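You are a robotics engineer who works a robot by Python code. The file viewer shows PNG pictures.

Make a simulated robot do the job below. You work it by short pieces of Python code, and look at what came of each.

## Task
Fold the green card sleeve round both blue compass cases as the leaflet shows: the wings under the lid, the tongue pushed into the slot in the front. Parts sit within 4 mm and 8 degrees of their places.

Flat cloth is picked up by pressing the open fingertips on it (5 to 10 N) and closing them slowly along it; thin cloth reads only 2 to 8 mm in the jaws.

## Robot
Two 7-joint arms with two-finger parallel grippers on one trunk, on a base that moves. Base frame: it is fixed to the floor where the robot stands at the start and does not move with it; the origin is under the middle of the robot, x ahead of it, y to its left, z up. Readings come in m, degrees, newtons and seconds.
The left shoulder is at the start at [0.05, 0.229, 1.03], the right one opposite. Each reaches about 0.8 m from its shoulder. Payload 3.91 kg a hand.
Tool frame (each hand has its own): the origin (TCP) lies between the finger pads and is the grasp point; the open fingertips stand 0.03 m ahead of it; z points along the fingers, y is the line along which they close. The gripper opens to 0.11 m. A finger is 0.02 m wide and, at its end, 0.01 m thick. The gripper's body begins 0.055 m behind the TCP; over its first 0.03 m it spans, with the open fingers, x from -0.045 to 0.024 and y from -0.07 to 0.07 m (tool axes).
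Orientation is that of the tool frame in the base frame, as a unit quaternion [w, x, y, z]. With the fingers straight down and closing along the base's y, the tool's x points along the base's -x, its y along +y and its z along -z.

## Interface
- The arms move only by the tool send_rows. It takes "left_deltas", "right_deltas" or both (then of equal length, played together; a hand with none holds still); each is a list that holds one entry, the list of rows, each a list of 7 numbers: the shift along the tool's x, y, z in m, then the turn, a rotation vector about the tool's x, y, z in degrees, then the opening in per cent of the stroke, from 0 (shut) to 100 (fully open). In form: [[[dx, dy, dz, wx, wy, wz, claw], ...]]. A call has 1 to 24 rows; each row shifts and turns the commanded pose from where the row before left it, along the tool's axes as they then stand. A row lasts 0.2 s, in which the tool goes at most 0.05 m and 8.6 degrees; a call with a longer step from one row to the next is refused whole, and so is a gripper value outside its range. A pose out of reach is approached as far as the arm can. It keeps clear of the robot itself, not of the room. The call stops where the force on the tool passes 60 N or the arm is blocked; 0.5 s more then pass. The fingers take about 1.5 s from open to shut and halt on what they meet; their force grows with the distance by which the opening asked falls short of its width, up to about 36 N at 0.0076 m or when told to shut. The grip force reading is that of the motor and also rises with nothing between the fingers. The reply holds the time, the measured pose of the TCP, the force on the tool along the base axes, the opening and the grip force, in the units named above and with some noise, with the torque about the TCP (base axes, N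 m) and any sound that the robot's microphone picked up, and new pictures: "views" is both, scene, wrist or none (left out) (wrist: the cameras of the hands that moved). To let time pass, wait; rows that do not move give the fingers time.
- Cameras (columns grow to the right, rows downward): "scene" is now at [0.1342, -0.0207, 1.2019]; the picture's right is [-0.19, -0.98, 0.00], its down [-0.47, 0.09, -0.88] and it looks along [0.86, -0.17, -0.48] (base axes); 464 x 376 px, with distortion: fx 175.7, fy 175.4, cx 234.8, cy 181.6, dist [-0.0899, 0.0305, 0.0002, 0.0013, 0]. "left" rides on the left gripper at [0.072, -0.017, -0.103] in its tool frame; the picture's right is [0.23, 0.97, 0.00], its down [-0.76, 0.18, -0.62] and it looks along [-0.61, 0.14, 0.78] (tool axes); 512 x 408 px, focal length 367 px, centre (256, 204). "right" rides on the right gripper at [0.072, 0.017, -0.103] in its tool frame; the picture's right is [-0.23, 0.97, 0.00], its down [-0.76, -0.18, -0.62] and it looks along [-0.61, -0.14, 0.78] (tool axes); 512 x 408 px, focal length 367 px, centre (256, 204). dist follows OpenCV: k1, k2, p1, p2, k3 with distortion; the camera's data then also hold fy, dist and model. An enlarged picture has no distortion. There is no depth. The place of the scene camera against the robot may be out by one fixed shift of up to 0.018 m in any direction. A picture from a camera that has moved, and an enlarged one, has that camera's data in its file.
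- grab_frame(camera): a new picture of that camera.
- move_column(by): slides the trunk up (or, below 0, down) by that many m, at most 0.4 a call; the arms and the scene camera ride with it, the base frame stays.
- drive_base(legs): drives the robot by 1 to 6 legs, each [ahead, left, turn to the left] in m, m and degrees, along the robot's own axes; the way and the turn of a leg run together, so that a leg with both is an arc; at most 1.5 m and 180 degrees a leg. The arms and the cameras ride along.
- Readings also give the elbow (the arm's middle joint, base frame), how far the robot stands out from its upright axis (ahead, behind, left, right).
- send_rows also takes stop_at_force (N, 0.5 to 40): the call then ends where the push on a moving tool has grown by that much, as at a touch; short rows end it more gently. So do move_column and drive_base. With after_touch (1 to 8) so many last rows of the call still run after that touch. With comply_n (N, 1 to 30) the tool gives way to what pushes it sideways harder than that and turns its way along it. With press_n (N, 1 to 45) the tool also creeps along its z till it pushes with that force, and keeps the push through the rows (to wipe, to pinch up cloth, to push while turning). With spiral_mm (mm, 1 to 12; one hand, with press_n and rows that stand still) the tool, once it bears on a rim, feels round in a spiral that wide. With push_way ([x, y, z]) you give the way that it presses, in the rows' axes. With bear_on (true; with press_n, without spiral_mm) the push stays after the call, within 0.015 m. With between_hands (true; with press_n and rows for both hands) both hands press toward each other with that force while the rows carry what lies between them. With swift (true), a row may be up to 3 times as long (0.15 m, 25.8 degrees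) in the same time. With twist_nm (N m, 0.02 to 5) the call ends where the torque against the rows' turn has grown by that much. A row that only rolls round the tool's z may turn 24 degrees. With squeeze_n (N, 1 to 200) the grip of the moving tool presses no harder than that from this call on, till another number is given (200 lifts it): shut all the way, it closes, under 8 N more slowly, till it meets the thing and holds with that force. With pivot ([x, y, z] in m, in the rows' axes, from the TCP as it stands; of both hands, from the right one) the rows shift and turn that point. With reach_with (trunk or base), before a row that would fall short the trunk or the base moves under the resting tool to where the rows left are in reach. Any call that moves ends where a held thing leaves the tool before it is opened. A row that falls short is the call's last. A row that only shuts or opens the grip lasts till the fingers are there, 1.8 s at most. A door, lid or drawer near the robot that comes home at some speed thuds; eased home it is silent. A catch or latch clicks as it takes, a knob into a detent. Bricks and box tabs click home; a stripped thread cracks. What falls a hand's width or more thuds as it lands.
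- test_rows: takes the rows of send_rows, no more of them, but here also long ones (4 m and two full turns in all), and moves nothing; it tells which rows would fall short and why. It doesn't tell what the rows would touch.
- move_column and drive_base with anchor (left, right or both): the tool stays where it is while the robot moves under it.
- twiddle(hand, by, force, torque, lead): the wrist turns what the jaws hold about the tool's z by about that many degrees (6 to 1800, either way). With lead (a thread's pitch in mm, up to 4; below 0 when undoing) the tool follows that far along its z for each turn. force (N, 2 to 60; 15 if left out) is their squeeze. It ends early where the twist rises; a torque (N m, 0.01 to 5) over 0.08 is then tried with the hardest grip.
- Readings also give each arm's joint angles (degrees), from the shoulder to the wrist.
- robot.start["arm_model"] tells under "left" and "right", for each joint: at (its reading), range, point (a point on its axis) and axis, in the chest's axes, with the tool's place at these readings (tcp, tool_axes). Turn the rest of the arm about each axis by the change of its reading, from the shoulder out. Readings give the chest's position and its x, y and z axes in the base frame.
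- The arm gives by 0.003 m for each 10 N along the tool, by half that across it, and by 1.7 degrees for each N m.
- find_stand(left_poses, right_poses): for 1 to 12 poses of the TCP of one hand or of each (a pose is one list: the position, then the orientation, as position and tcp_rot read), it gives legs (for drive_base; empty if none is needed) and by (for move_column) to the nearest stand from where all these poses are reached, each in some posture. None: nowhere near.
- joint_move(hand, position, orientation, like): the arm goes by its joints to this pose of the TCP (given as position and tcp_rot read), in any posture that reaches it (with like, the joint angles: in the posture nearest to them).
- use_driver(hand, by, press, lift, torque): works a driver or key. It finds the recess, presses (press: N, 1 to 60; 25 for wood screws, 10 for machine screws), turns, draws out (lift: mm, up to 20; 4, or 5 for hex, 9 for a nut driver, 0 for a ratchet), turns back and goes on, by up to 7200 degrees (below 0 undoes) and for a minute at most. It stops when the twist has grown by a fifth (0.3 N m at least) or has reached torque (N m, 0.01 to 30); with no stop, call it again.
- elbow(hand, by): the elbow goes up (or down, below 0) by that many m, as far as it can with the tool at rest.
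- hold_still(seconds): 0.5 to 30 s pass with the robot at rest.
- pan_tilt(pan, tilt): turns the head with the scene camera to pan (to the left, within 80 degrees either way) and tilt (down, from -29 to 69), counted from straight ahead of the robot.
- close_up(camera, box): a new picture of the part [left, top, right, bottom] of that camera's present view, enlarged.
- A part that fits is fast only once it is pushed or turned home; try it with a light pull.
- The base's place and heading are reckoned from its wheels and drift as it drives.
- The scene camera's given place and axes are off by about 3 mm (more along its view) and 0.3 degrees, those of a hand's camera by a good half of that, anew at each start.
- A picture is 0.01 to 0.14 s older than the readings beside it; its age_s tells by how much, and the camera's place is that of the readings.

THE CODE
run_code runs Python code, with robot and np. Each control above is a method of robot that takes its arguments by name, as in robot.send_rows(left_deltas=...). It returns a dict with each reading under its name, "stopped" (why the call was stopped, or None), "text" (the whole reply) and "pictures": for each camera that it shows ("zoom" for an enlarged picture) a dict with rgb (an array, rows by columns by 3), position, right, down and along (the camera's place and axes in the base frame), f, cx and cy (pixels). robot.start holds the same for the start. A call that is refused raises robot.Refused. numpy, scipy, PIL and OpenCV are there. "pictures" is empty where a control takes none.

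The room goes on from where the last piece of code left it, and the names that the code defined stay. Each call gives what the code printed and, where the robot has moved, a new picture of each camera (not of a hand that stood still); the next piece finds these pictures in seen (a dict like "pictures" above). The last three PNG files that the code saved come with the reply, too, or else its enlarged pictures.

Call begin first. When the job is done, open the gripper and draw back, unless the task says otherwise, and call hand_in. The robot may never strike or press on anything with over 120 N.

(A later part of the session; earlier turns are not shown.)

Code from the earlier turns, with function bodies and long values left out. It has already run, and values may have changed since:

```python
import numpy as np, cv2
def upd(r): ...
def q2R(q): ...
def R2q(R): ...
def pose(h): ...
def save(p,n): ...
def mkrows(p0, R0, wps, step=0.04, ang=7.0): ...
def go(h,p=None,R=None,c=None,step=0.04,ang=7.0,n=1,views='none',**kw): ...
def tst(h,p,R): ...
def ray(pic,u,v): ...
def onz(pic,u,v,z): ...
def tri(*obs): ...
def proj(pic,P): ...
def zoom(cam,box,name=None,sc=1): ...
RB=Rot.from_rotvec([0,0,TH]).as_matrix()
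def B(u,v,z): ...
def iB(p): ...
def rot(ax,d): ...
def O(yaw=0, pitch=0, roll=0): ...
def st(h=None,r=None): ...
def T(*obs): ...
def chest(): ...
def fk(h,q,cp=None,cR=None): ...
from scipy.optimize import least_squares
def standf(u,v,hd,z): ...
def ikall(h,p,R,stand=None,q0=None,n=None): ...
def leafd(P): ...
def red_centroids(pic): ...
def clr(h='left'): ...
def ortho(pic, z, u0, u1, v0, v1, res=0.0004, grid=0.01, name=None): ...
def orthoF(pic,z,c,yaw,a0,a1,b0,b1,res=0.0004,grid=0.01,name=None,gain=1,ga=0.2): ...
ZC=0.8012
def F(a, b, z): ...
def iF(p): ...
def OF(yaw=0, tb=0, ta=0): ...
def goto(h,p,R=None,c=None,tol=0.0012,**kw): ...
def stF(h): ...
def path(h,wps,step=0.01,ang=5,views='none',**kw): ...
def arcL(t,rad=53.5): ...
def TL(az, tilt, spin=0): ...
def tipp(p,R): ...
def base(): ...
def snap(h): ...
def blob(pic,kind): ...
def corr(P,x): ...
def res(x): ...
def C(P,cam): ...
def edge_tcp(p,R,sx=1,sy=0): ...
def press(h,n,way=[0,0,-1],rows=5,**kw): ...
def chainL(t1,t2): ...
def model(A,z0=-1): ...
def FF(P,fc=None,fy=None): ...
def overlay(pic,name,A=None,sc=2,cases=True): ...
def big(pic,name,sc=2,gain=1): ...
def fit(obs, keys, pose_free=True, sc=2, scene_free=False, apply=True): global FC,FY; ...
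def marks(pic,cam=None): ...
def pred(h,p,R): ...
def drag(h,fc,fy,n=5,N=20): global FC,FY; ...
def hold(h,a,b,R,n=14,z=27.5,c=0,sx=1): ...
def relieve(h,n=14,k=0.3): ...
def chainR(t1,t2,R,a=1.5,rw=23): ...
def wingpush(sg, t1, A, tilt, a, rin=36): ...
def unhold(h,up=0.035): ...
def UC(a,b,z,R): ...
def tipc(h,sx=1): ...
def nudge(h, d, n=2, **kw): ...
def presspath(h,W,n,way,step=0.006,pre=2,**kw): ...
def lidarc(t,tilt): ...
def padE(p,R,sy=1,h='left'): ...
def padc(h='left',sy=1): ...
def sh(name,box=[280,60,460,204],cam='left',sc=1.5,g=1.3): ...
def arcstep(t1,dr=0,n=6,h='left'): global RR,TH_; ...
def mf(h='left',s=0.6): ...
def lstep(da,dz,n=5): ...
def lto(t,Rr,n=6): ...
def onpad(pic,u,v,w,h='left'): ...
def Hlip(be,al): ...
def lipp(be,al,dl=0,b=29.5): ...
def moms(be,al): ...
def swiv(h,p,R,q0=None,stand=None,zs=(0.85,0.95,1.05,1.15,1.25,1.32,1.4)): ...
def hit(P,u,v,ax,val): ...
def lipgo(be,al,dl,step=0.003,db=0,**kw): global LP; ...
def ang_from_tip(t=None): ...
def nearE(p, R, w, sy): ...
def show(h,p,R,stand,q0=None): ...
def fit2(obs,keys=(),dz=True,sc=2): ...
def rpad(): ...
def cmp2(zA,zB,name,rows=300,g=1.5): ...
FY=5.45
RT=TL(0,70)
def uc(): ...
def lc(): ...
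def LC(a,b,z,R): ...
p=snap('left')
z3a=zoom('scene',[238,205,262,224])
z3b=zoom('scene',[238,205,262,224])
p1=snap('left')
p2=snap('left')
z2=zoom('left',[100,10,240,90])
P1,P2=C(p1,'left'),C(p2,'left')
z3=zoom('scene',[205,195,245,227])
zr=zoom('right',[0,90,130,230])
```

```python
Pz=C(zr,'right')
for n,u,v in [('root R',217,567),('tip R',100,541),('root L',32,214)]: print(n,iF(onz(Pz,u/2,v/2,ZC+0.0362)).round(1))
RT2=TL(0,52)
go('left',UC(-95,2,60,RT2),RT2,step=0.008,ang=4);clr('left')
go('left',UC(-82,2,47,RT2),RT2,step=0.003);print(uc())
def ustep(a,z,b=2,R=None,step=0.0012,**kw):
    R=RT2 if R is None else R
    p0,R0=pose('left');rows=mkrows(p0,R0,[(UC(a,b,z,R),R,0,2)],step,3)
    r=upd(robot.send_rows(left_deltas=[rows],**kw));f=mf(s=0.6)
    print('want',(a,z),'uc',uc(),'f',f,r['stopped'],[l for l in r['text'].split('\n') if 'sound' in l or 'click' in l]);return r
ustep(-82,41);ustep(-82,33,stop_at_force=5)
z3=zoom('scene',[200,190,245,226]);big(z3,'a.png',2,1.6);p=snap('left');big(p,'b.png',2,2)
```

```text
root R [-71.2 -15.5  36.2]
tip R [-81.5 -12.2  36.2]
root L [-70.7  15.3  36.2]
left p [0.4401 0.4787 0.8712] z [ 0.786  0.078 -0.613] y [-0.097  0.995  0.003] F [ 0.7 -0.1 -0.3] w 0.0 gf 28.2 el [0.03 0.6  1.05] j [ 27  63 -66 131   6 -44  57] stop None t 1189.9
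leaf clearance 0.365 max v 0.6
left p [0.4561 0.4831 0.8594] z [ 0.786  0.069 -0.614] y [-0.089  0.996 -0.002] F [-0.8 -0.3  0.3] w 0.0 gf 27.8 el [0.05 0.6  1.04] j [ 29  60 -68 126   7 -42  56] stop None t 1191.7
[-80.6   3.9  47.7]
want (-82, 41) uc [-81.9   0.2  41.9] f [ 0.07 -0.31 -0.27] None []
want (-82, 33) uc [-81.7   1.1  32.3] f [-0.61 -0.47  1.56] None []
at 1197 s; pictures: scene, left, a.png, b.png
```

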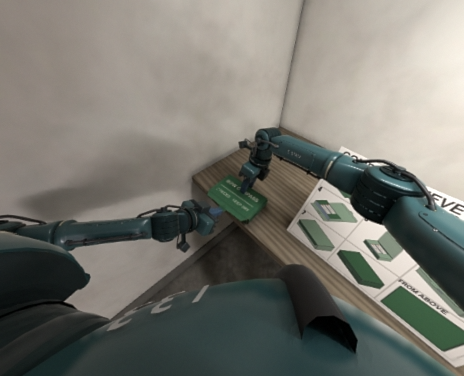

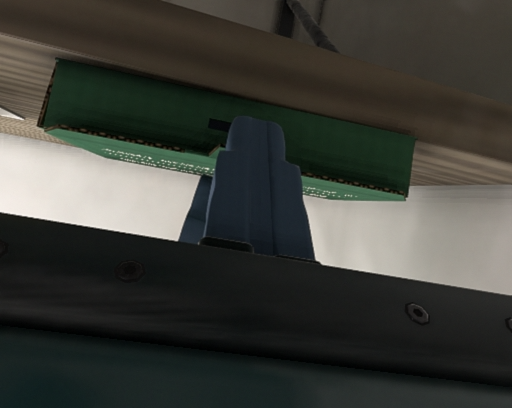

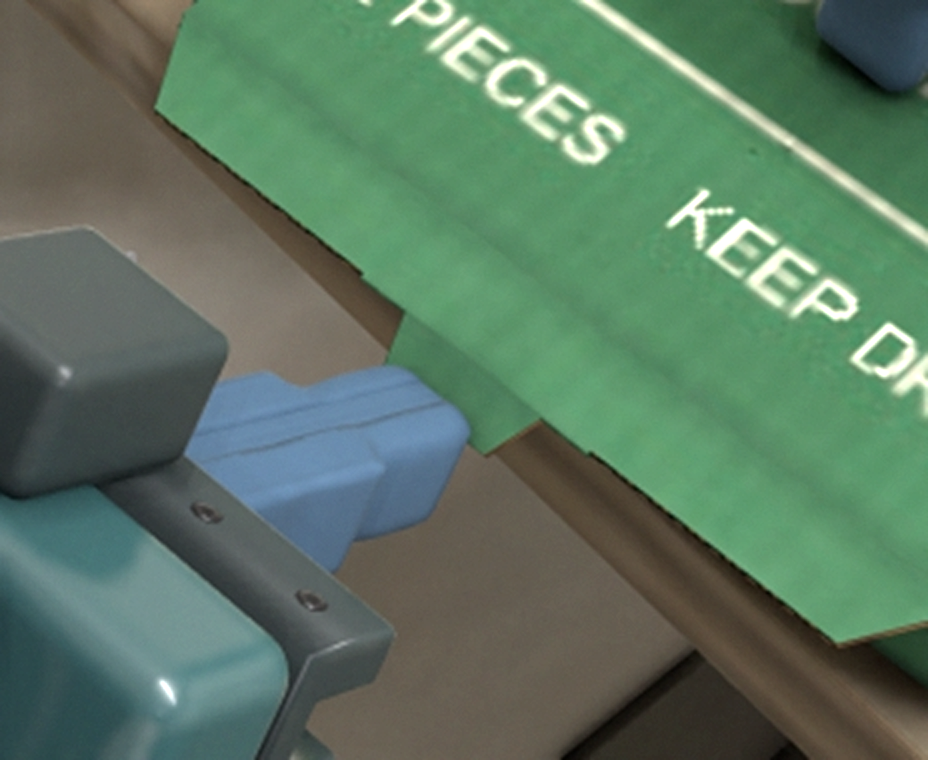

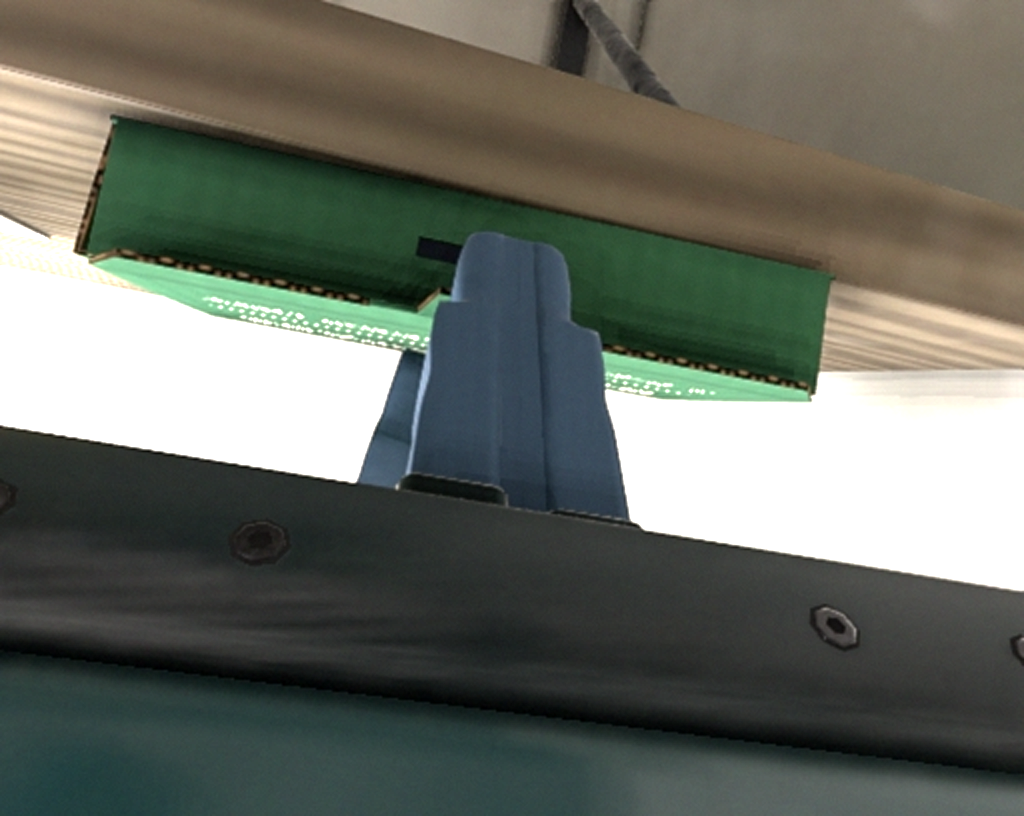

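```python
def upath(W,b=3,R=None,step=0.001,**kw):
    R=RT2 if R is None else R
    p0,R0=pose('left');rows=mkrows(p0,R0,[(UC(a,b,z,R),R,0) for a,z in W],step,3)
    r=upd(robot.send_rows(left_deltas=[rows],**kw));f=mf(s=0.6)
    print('want',W[-1],'uc',uc(),'f',f,r['stopped'],[l for l in r['text'].split('\n') if 'sound' in l or 'click' in l]);return r
upath([(-80.3,29.8),(-78.3,28.2)],stop_at_force=5)
za=zoom('scene',[210,200,240,224]);la=zoom('left',[170,100,270,180])
upath([(-76,27.6)],stop_at_force=5)
zb=zoom('scene',[210,200,240,224]);lb=zoom('left',[170,100,270,180])
cmp2(za,zb,'a.png',rows=372,g=1.6);cmp2(la,lb,'b.png',rows=408,g=2.4)
```

```text
want (-78.3, 28.2) uc [-78.3   3.2  29. ] f [-2.39 -0.83  0.3 ] None []
want (-76, 27.6) uc [-76.8   2.9  27.3] f [-3.34  0.23  0.91] None []
at 1201 s; pictures: scene, left, a.png, b.png
```

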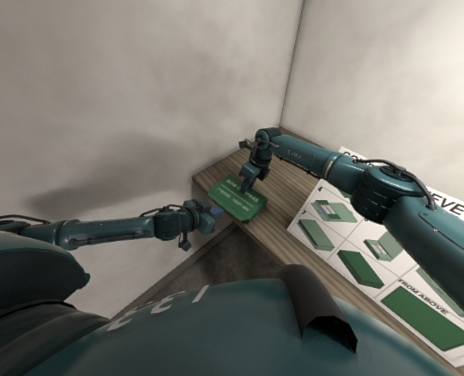

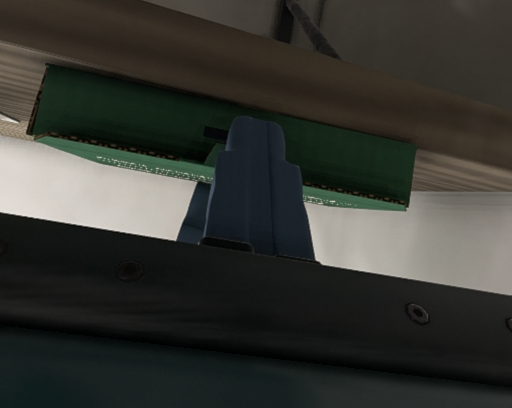

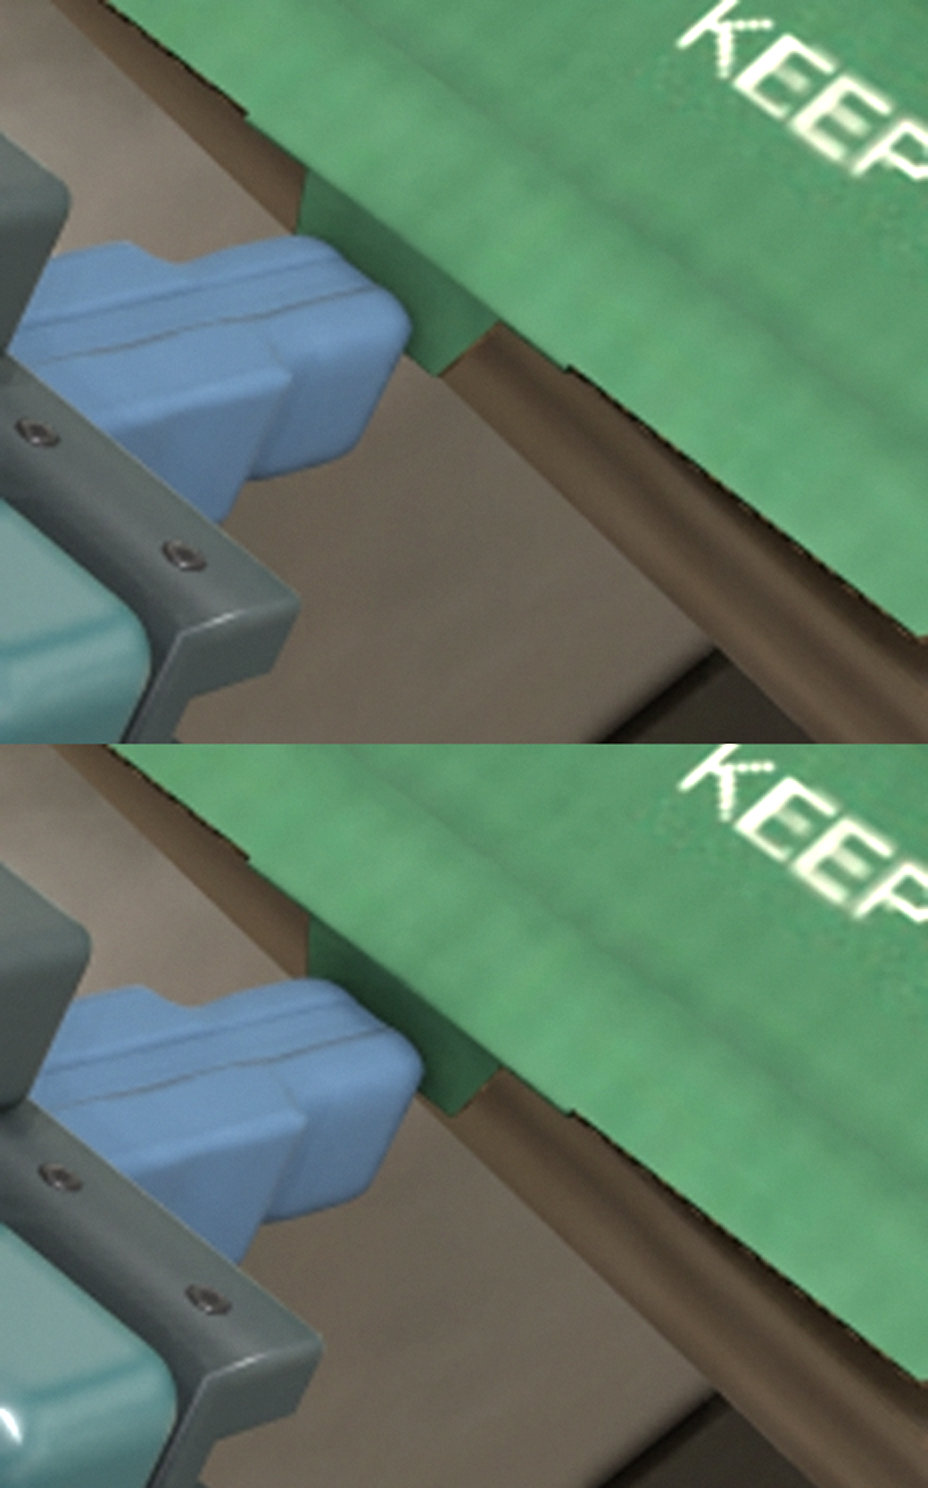

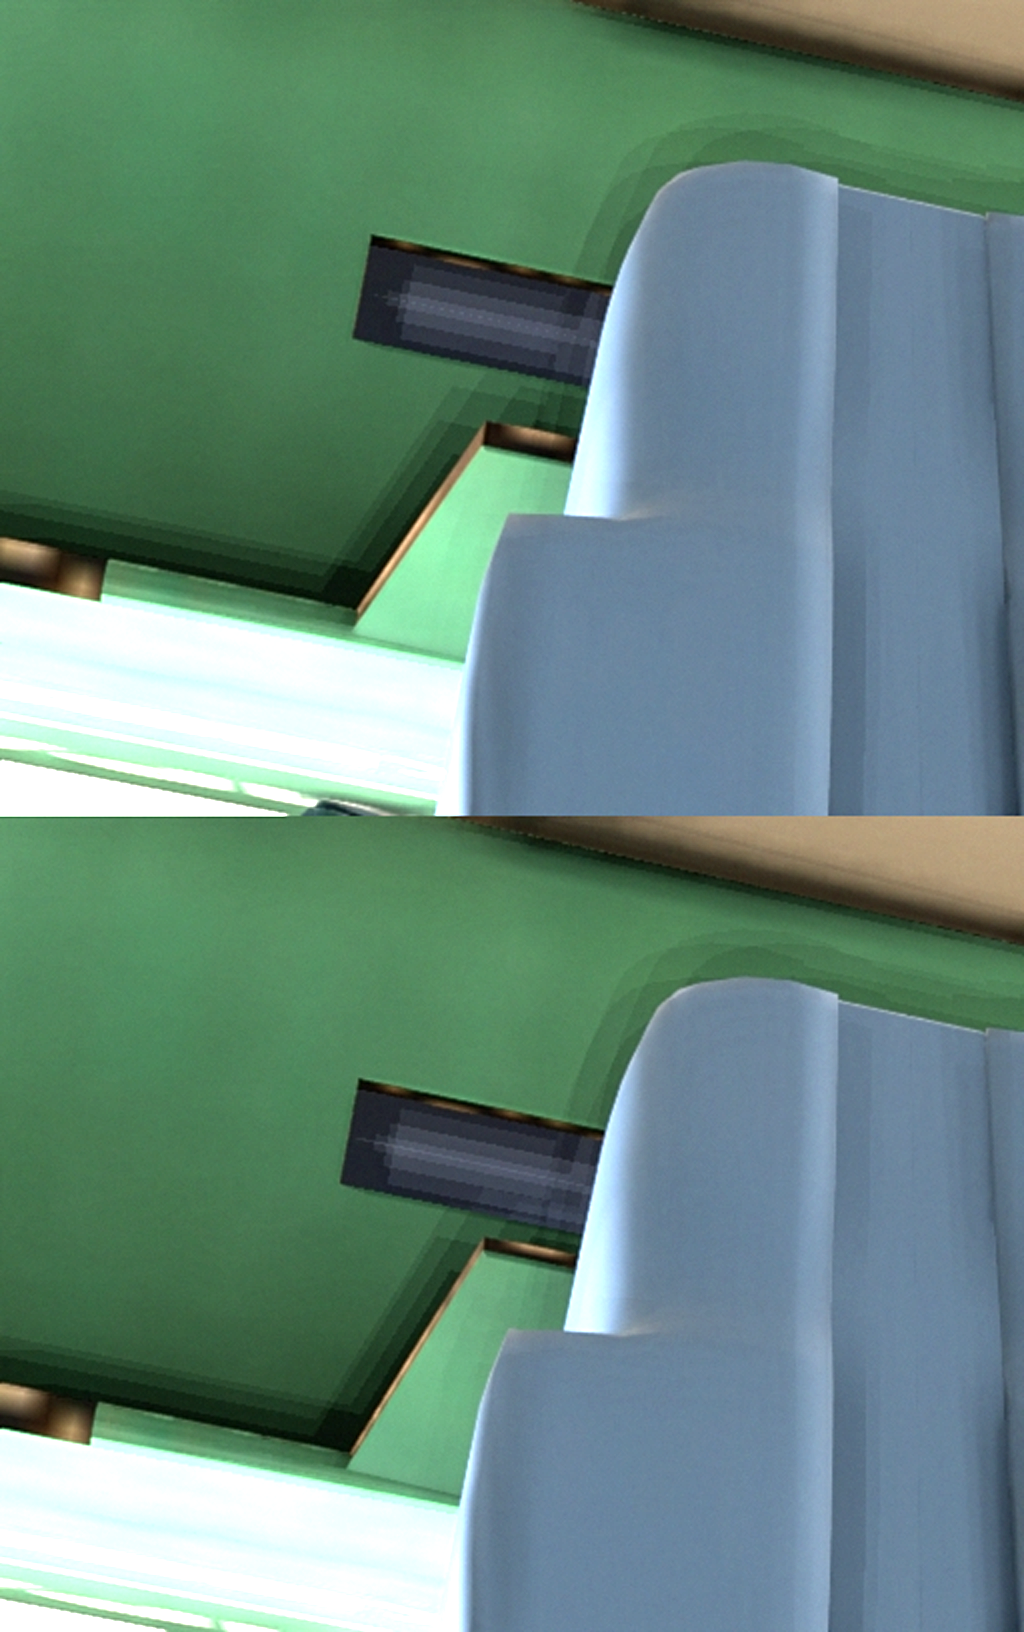

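```python
def tgang(views,root0=(-74.3,-15,34),L=None):
    # views: (pic,cam,rootpx,tippx) of the tongue's right corners ; returns abs angle below level, length
    def f(x):
        o=[];Ln=L or x[1]
        for pic,cam,a,b in views:
            P=C(pic,cam);r0=np.array(root0,float);t=np.radians(x[0]);r1=r0+[-Ln*np.cos(t),3.3,-Ln*np.sin(t)]
            W=FF(np.array([r0,r1]));px=proj(P,W);d=(W[0]-P['position'])@P['along']
            o+=list(((px[1]-px[0])-(np.array(b)-a)/2)*d/P['f']*1000)
        return np.r_[o,(x[1]-10.5)*0.01]
    s=least_squares(f,[70,10.5]);print('tongue abs',s.x.round(1),'res',s.fun[:-1].round(2));return s.x
tgang([(za,'scene',(495,324),(440,376)),(la,'left',(355,625),(485,445))])
tgang([(zb,'scene',(498,324),(453,372)),(lb,'left',(348,652),(484,435))])
upath([(-74.3,27.6),(-72.3,28.0)],stop_at_force=5)
zb=zoom('scene',[210,200,240,224]);lb=zoom('left',[170,100,270,180])
big(zb,'a.png',2,1.8);big(lb,'b.png',2,2.4);stF('right')
```

```text
tongue abs [52.   9.6] res [ 0.14  0.18 -0.66 -0.02]
tongue abs [65.6 10. ] res [ 0.29  0.39 -0.57  0.13]
want (-72.3, 28.0) uc [-71.9   4.5  27. ] f [-2.6  -0.36 -1.01] None []
right F-frame [ 46.6 -11.1  61.1] z [-0.18   0.159 -0.971] y [ 0.984  0.034 -0.177] force [ 1.4 -1.1 14.2] w 0.0351 gf 1.0 None []
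at 1203 s; pictures: scene, left, a.png, b.png
```

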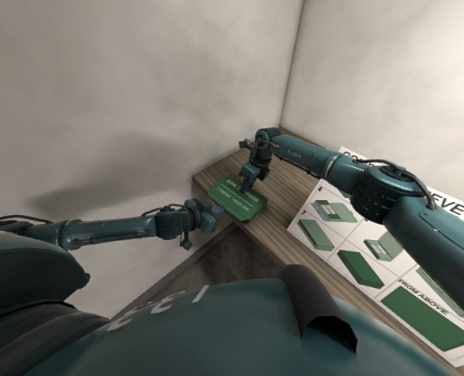

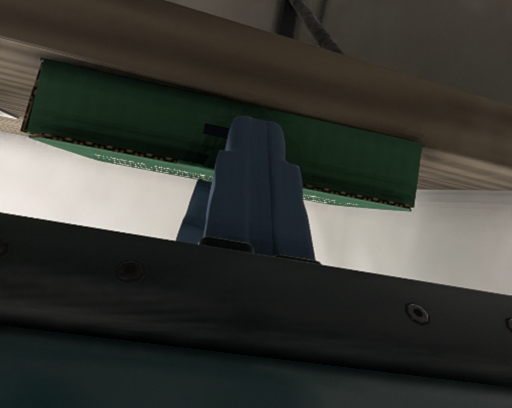

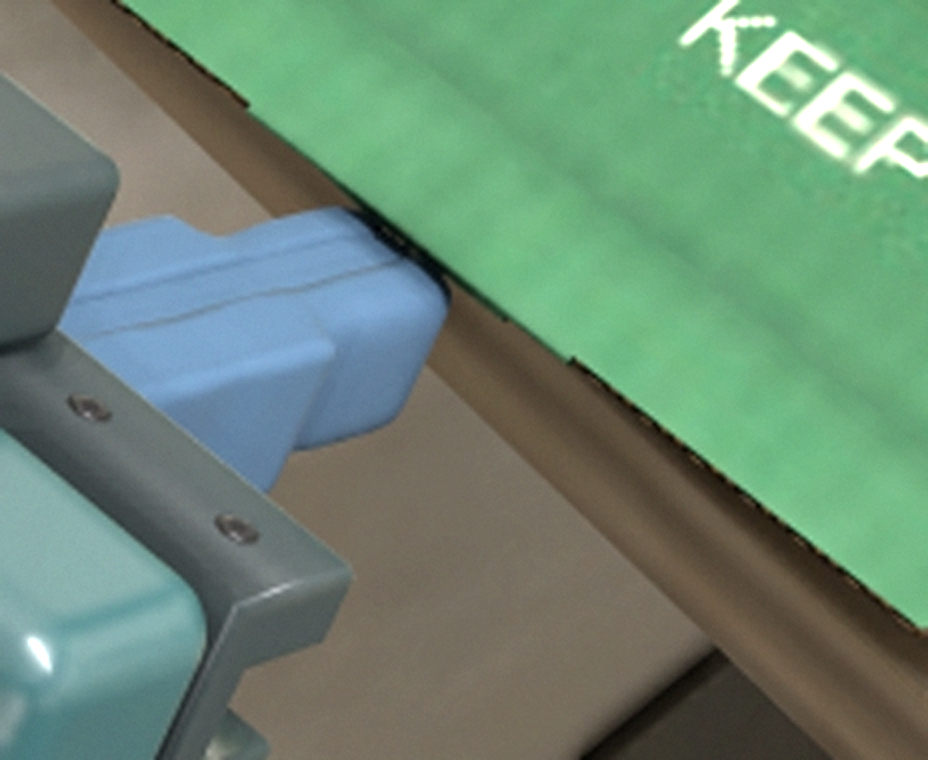

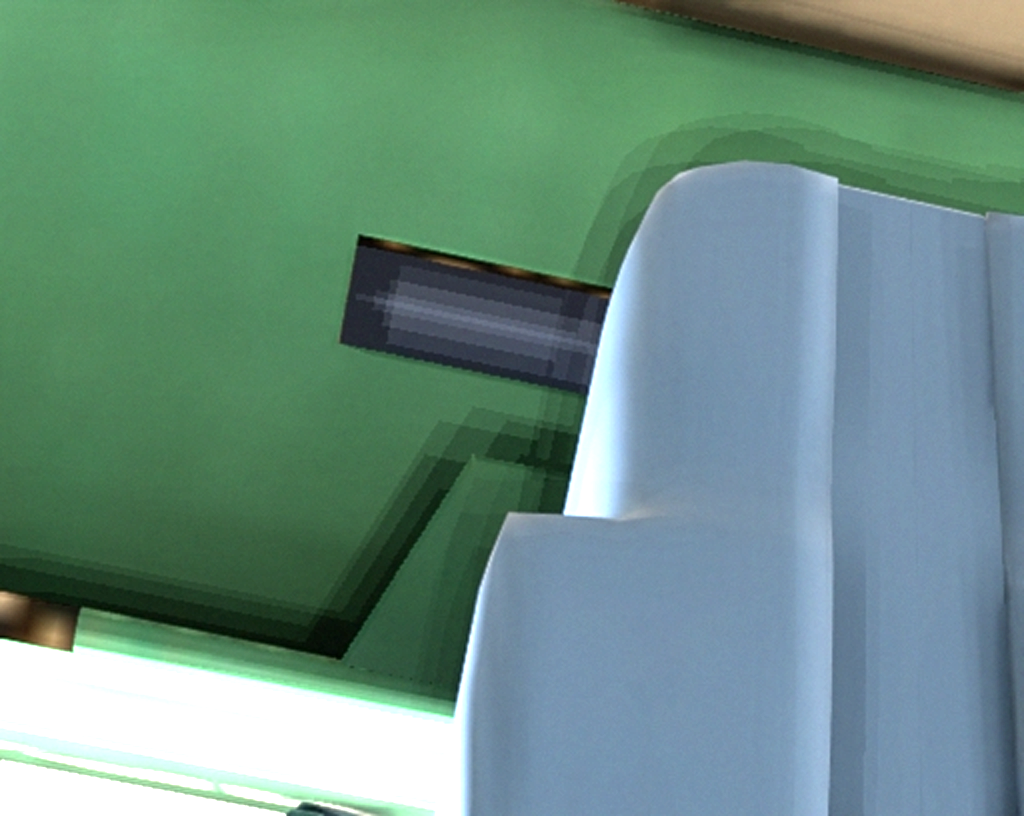

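```python
nudge('left',[0.8,-0.8,1.0],n=3);print(uc(),mf())
upd(robot.hold_still(seconds=15));print(uc(),mf(s=1))
lb=zoom('left',[170,100,270,180]);big(lb,'c.png',2,2.4)
upath([(-76,27.5),(-88,27.5)],b=4,step=0.002)
go('left',UC(-90,32,27.5,RT2),RT2,step=0.008)
zb=zoom('scene',[210,200,240,224]);lb=zoom('left',[90,80,230,190])
big(zb,'a.png',2,1.8);big(lb,'b.png',2,2.4);stF('right')
```

```text
[-71.8   3.   27.9] [-2.57 -0.02 -1.31]
[-71.4   2.6  28. ] [-1.58  0.01 -0.97]
want (-88, 27.5) uc [-85.8   4.3  28.1] f [-0.3  -0.02 -0.33] None []
left p [0.4448 0.5088 0.8378] z [ 0.784  0.073 -0.616] y [-0.096  0.995 -0.003] F [-0.7  0.7  0.3] w 0.0 gf 28.1 el [0.03 0.6  1.05] j [ 26  63 -67 122   6 -35  56] stop None t 1224.3
right F-frame [ 46.2 -11.   61.1] z [-0.18   0.159 -0.971] y [ 0.984  0.034 -0.177] force [ 2.4 -0.1 14.4] w 0.0352 gf 1.0 None []
at 1224 s; pictures: scene, left, c.png, a.png, b.png
```

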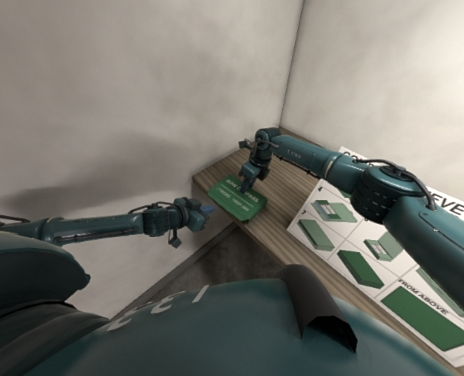

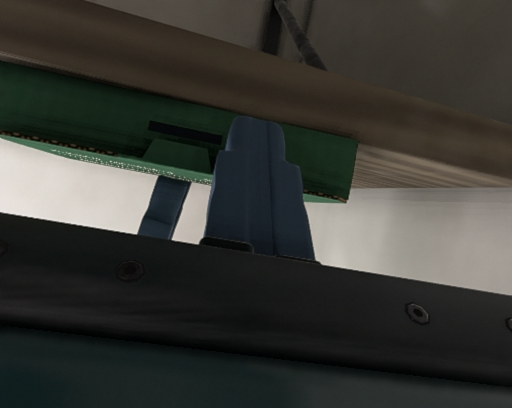

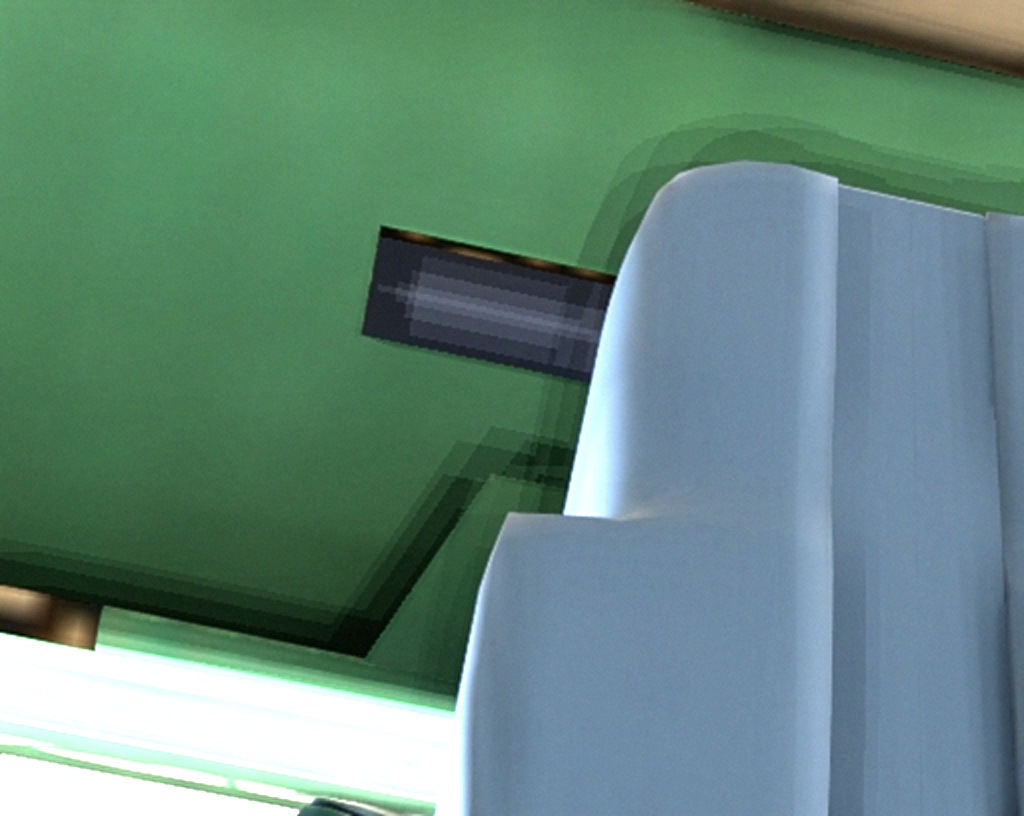

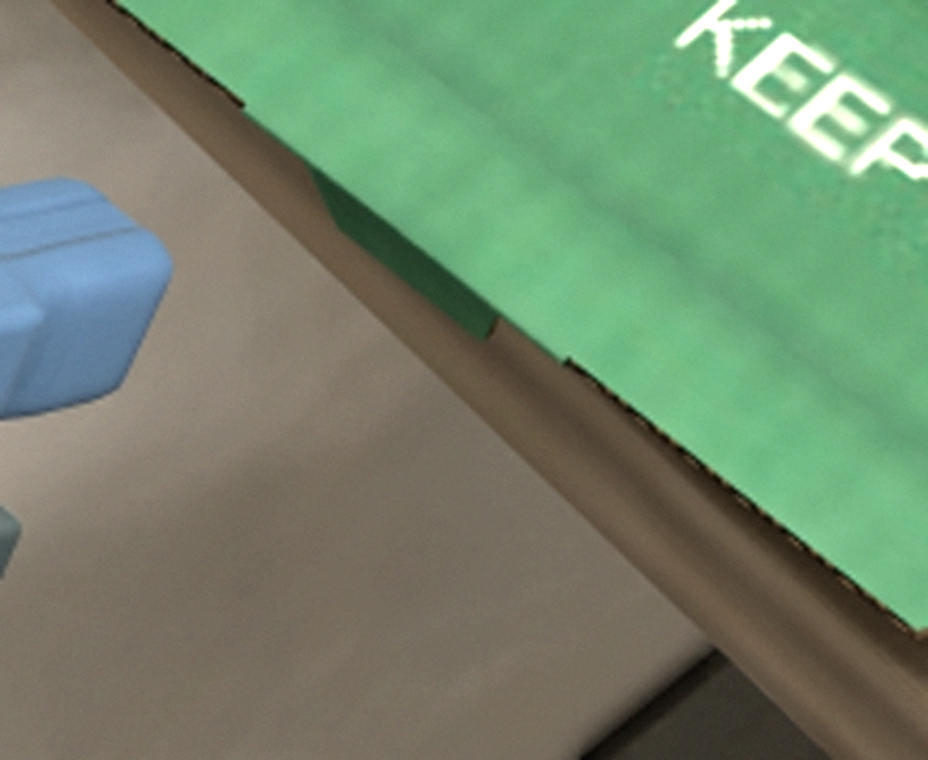

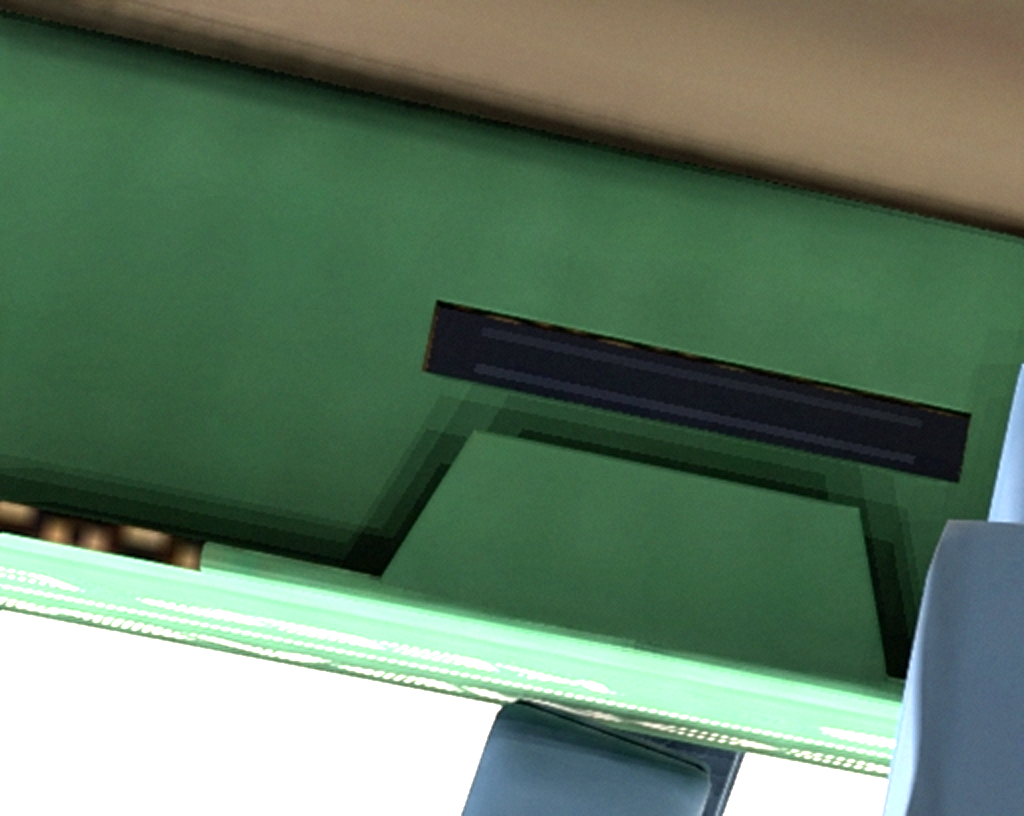

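```python
tgang([(zb,'scene',(497,316),(486,341)),(lb,'left',(382,577),(475,431))])
Pl=C(lb,'left')
def ona(P,u,v,a):
    o,d=ray(P,u/2,v/2);o=iF(o);d=d@RB@rot('z',FY);s=(a-o[0])/d[0];return (o+s*d).round(1)
for n,u,v,a in [('root R',382,577,-75),('tip R',475,431,-74.5),('tip L',858,508,-74.5),('root L',886,677,-75),('lip low',203,544,-74.5),('lip up',201,570,-74.5),('slot lo R',438,301,-57.2),('slot up R',423,370,-57.7),('slot lo L',970,414,-57.2),('slot up L',959,482,-57.7)]: print(n,ona(Pl,u,v,a))
pr=snap('right');zr=zoom('right',[0,90,130,230]);big(zr,'c.png',2,1.4)
z3=zoom('scene',[195,165,280,230]);big(z3,'a.png',2,1.5);print(rpad(),mf('right',1))
```

```text
tongue abs [97.4 10.1] res [ 0.2   0.15 -0.33  0.03]
root R [-75.  -13.6  33.2]
tip R [-74.5  -9.8  23.2]
tip L [-74.5  14.   23.1]
root L [-75.   17.7  33.2]
lip low [-74.5 -24.4  33.3]
lip up [-74.5 -24.2  34.9]
slot lo R [-57.2 -16.4  12.8]
slot up R [-57.7 -16.5  17.6]
slot lo L [-57.2  20.2  12.8]
slot up L [-57.7  20.3  17.6]
[23.3 -6.9 35.1] [ 1.57 -0.06 14.61]
at 1226 s; pictures: scene, c.png, a.png
```

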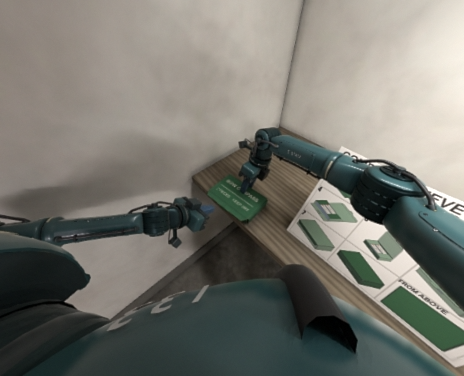

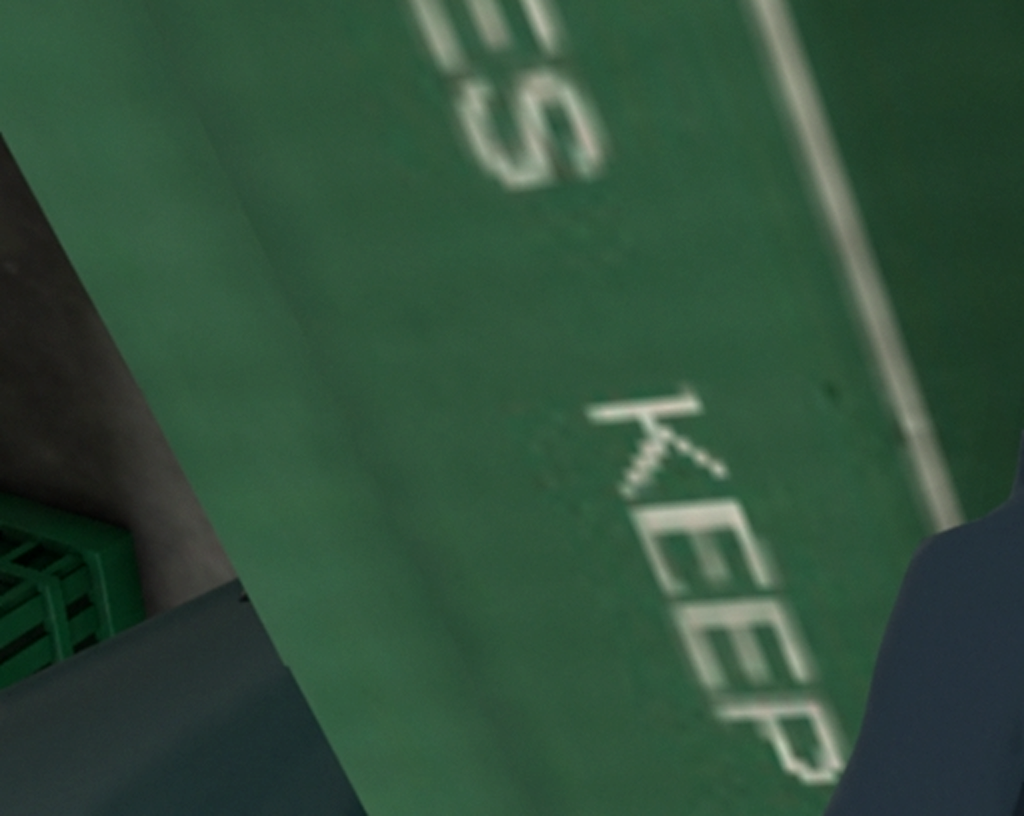

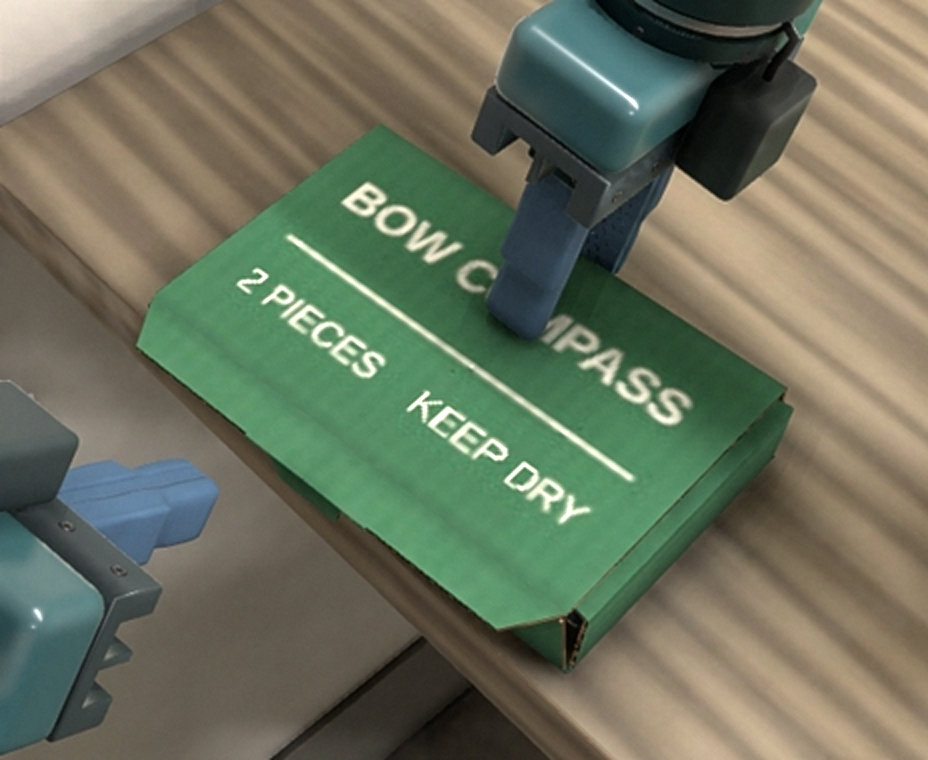

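```python
press('right',20,rows=6)
HL=np.array([-57.2,33.5])
def Ulip(l,s=5.5):
    t=np.radians(l);d=np.array([-np.cos(t),-np.sin(t)]);n=np.array([-np.sin(t),np.cos(t)])
    if l<=52: return tuple((HL+17.8*d+n+s*np.array([0.616,0.788])).round(1))
    return tuple((HL+(17.8-s)*d+n).round(1))
go('left',UC(-90,14,50,RT2),RT2,step=0.008);go('left',UC(-72,14,47,RT2),RT2,step=0.004,stop_at_force=3)
upath([Ulip(-8)],b=14,stop_at_force=4)
upath([Ulip(l) for l in (0,10,20,28)],b=14,stop_at_force=9)
za=zoom('scene',[205,190,265,230]);la=zoom('left',[130,70,270,180])
upath([Ulip(l) for l in (36,45)],b=14,stop_at_force=9)
zb=zoom('scene',[205,190,265,230]);lb=zoom('left',[130,70,270,180])
cmp2(za,zb,'a.png',rows=372,g=1.6);cmp2(la,lb,'b.png',rows=408,g=2.4);stF('right')
```

```text
right F-frame [ 46.1 -11.   60.9] z [-0.182  0.163 -0.97 ] y [ 0.983  0.034 -0.179] force [ 2.   1.5 21.1] w 0.0352 gf 0.8 None []
left p [0.4457 0.4934 0.8619] z [ 0.783  0.072 -0.618] y [-0.094  0.996 -0.003] F [-1.   0.2  1.1] w 0.0 gf 27.7 el [0.03 0.6  1.04] j [ 28  63 -66 127   8 -40  56] stop None t 1228.4
left p [0.4637 0.4932 0.8573] z [ 0.788  0.077 -0.611] y [-0.093  0.996  0.006] F [ 0.2 -0.7  0.6] w 0.0 gf 28.4 el [0.05 0.6  1.04] j [ 30  60 -68 124   8 -41  55] stop None t 1229.8
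want (np.float64(-71.3), np.float64(41.3)) uc [-71.4  15.2  43.1] f [0.14 0.11 0.12] None []
want (np.float64(-70.0), np.float64(30.4)) uc [-72.4  11.4  32. ] f [-3.95  1.03  4.52] None []
want (np.float64(-67.1), np.float64(26.0)) uc [-67.6  12.3  27.3] f [-5.05 -3.63  7.2 ] None []
right F-frame [ 46.1 -10.   62.1] z [-0.175  0.163 -0.971] y [ 0.985  0.029 -0.172] force [ 4.6  2.  17.7] w 0.035 gf 0.2 None []
at 1238 s; pictures: scene, left, a.png, b.png
```

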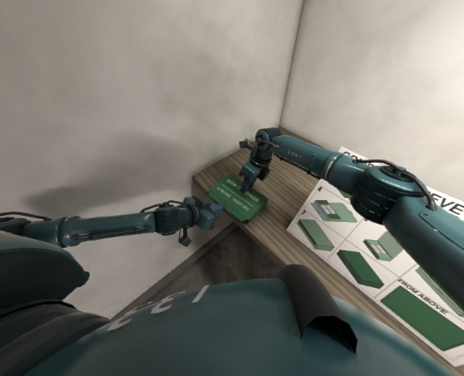

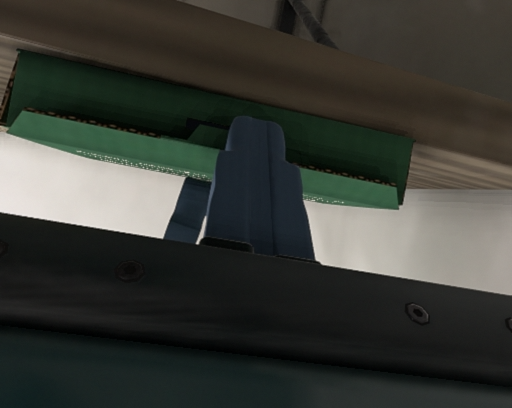

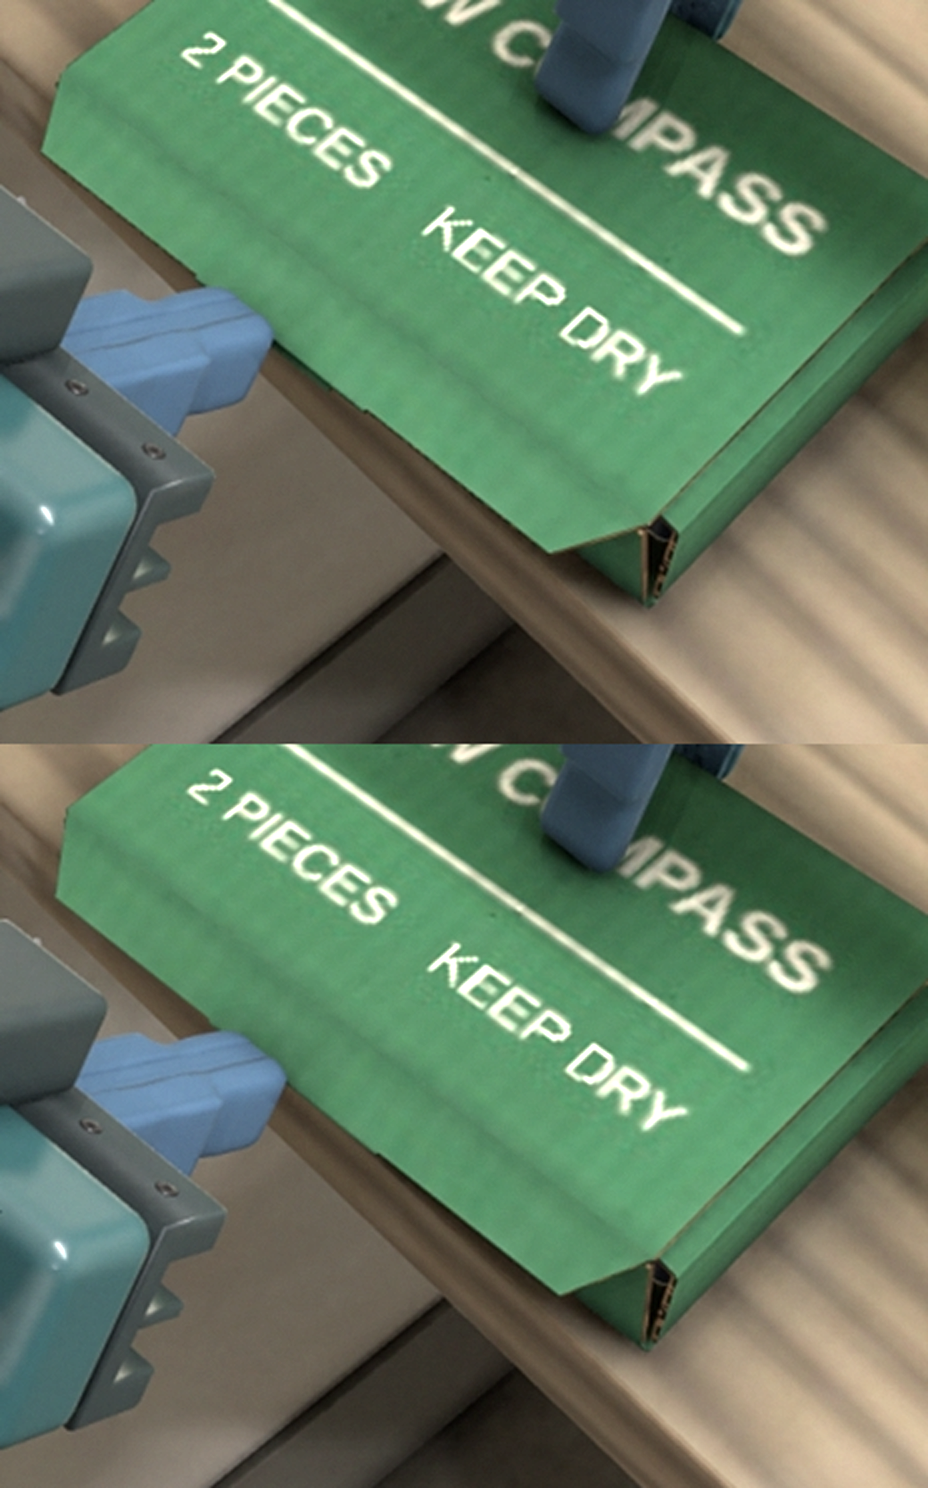

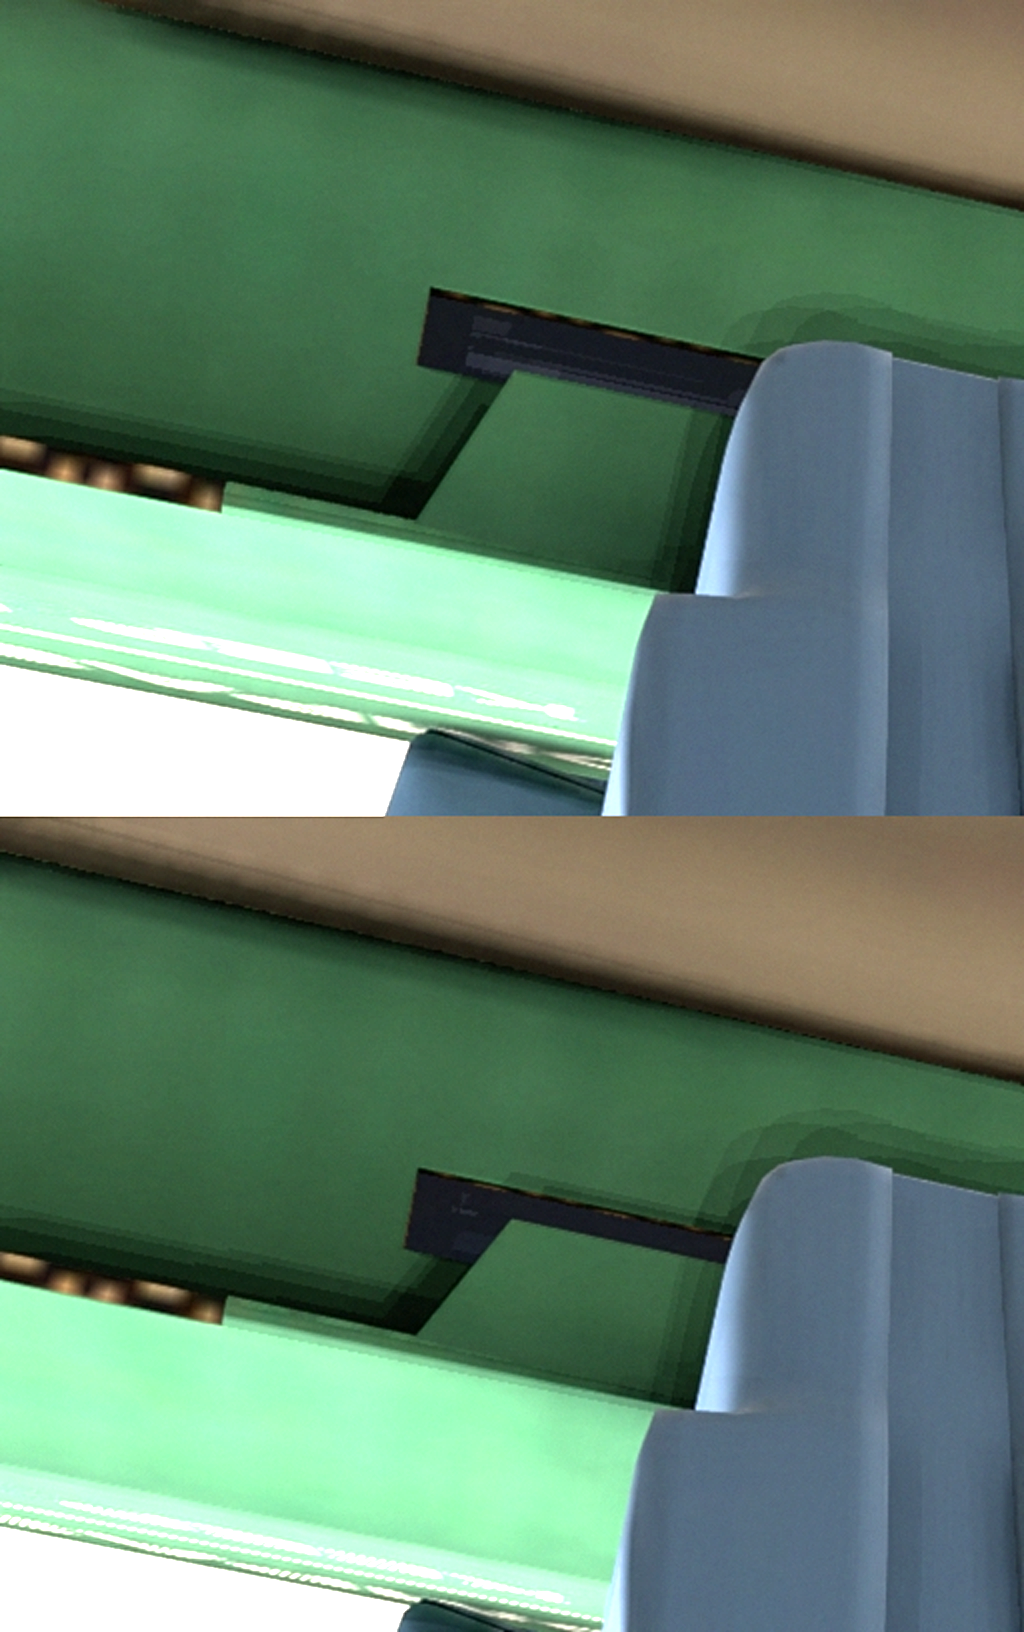

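```python
nudge('left',[0,-0.8,0]);print(uc(),mf(s=1),mf('right',0.6),rpad())
zc=zoom('scene',[238,205,256,220]);big(zc,'a.png',2,1.7)
l1=zoom('left',[0,40,60,150]);big(l1,'b.png',2,2.4)
l2=zoom('left',[360,125,440,215]);big(l2,'c.png',2,2.4)
```

```text
[-67.4  12.3  27. ] [-4.63 -1.07  5.92] [ 4.91  1.22 19.23] [23.4 -5.6 35.9]
at 1241 s; pictures: scene, a.png, b.png, c.png
```

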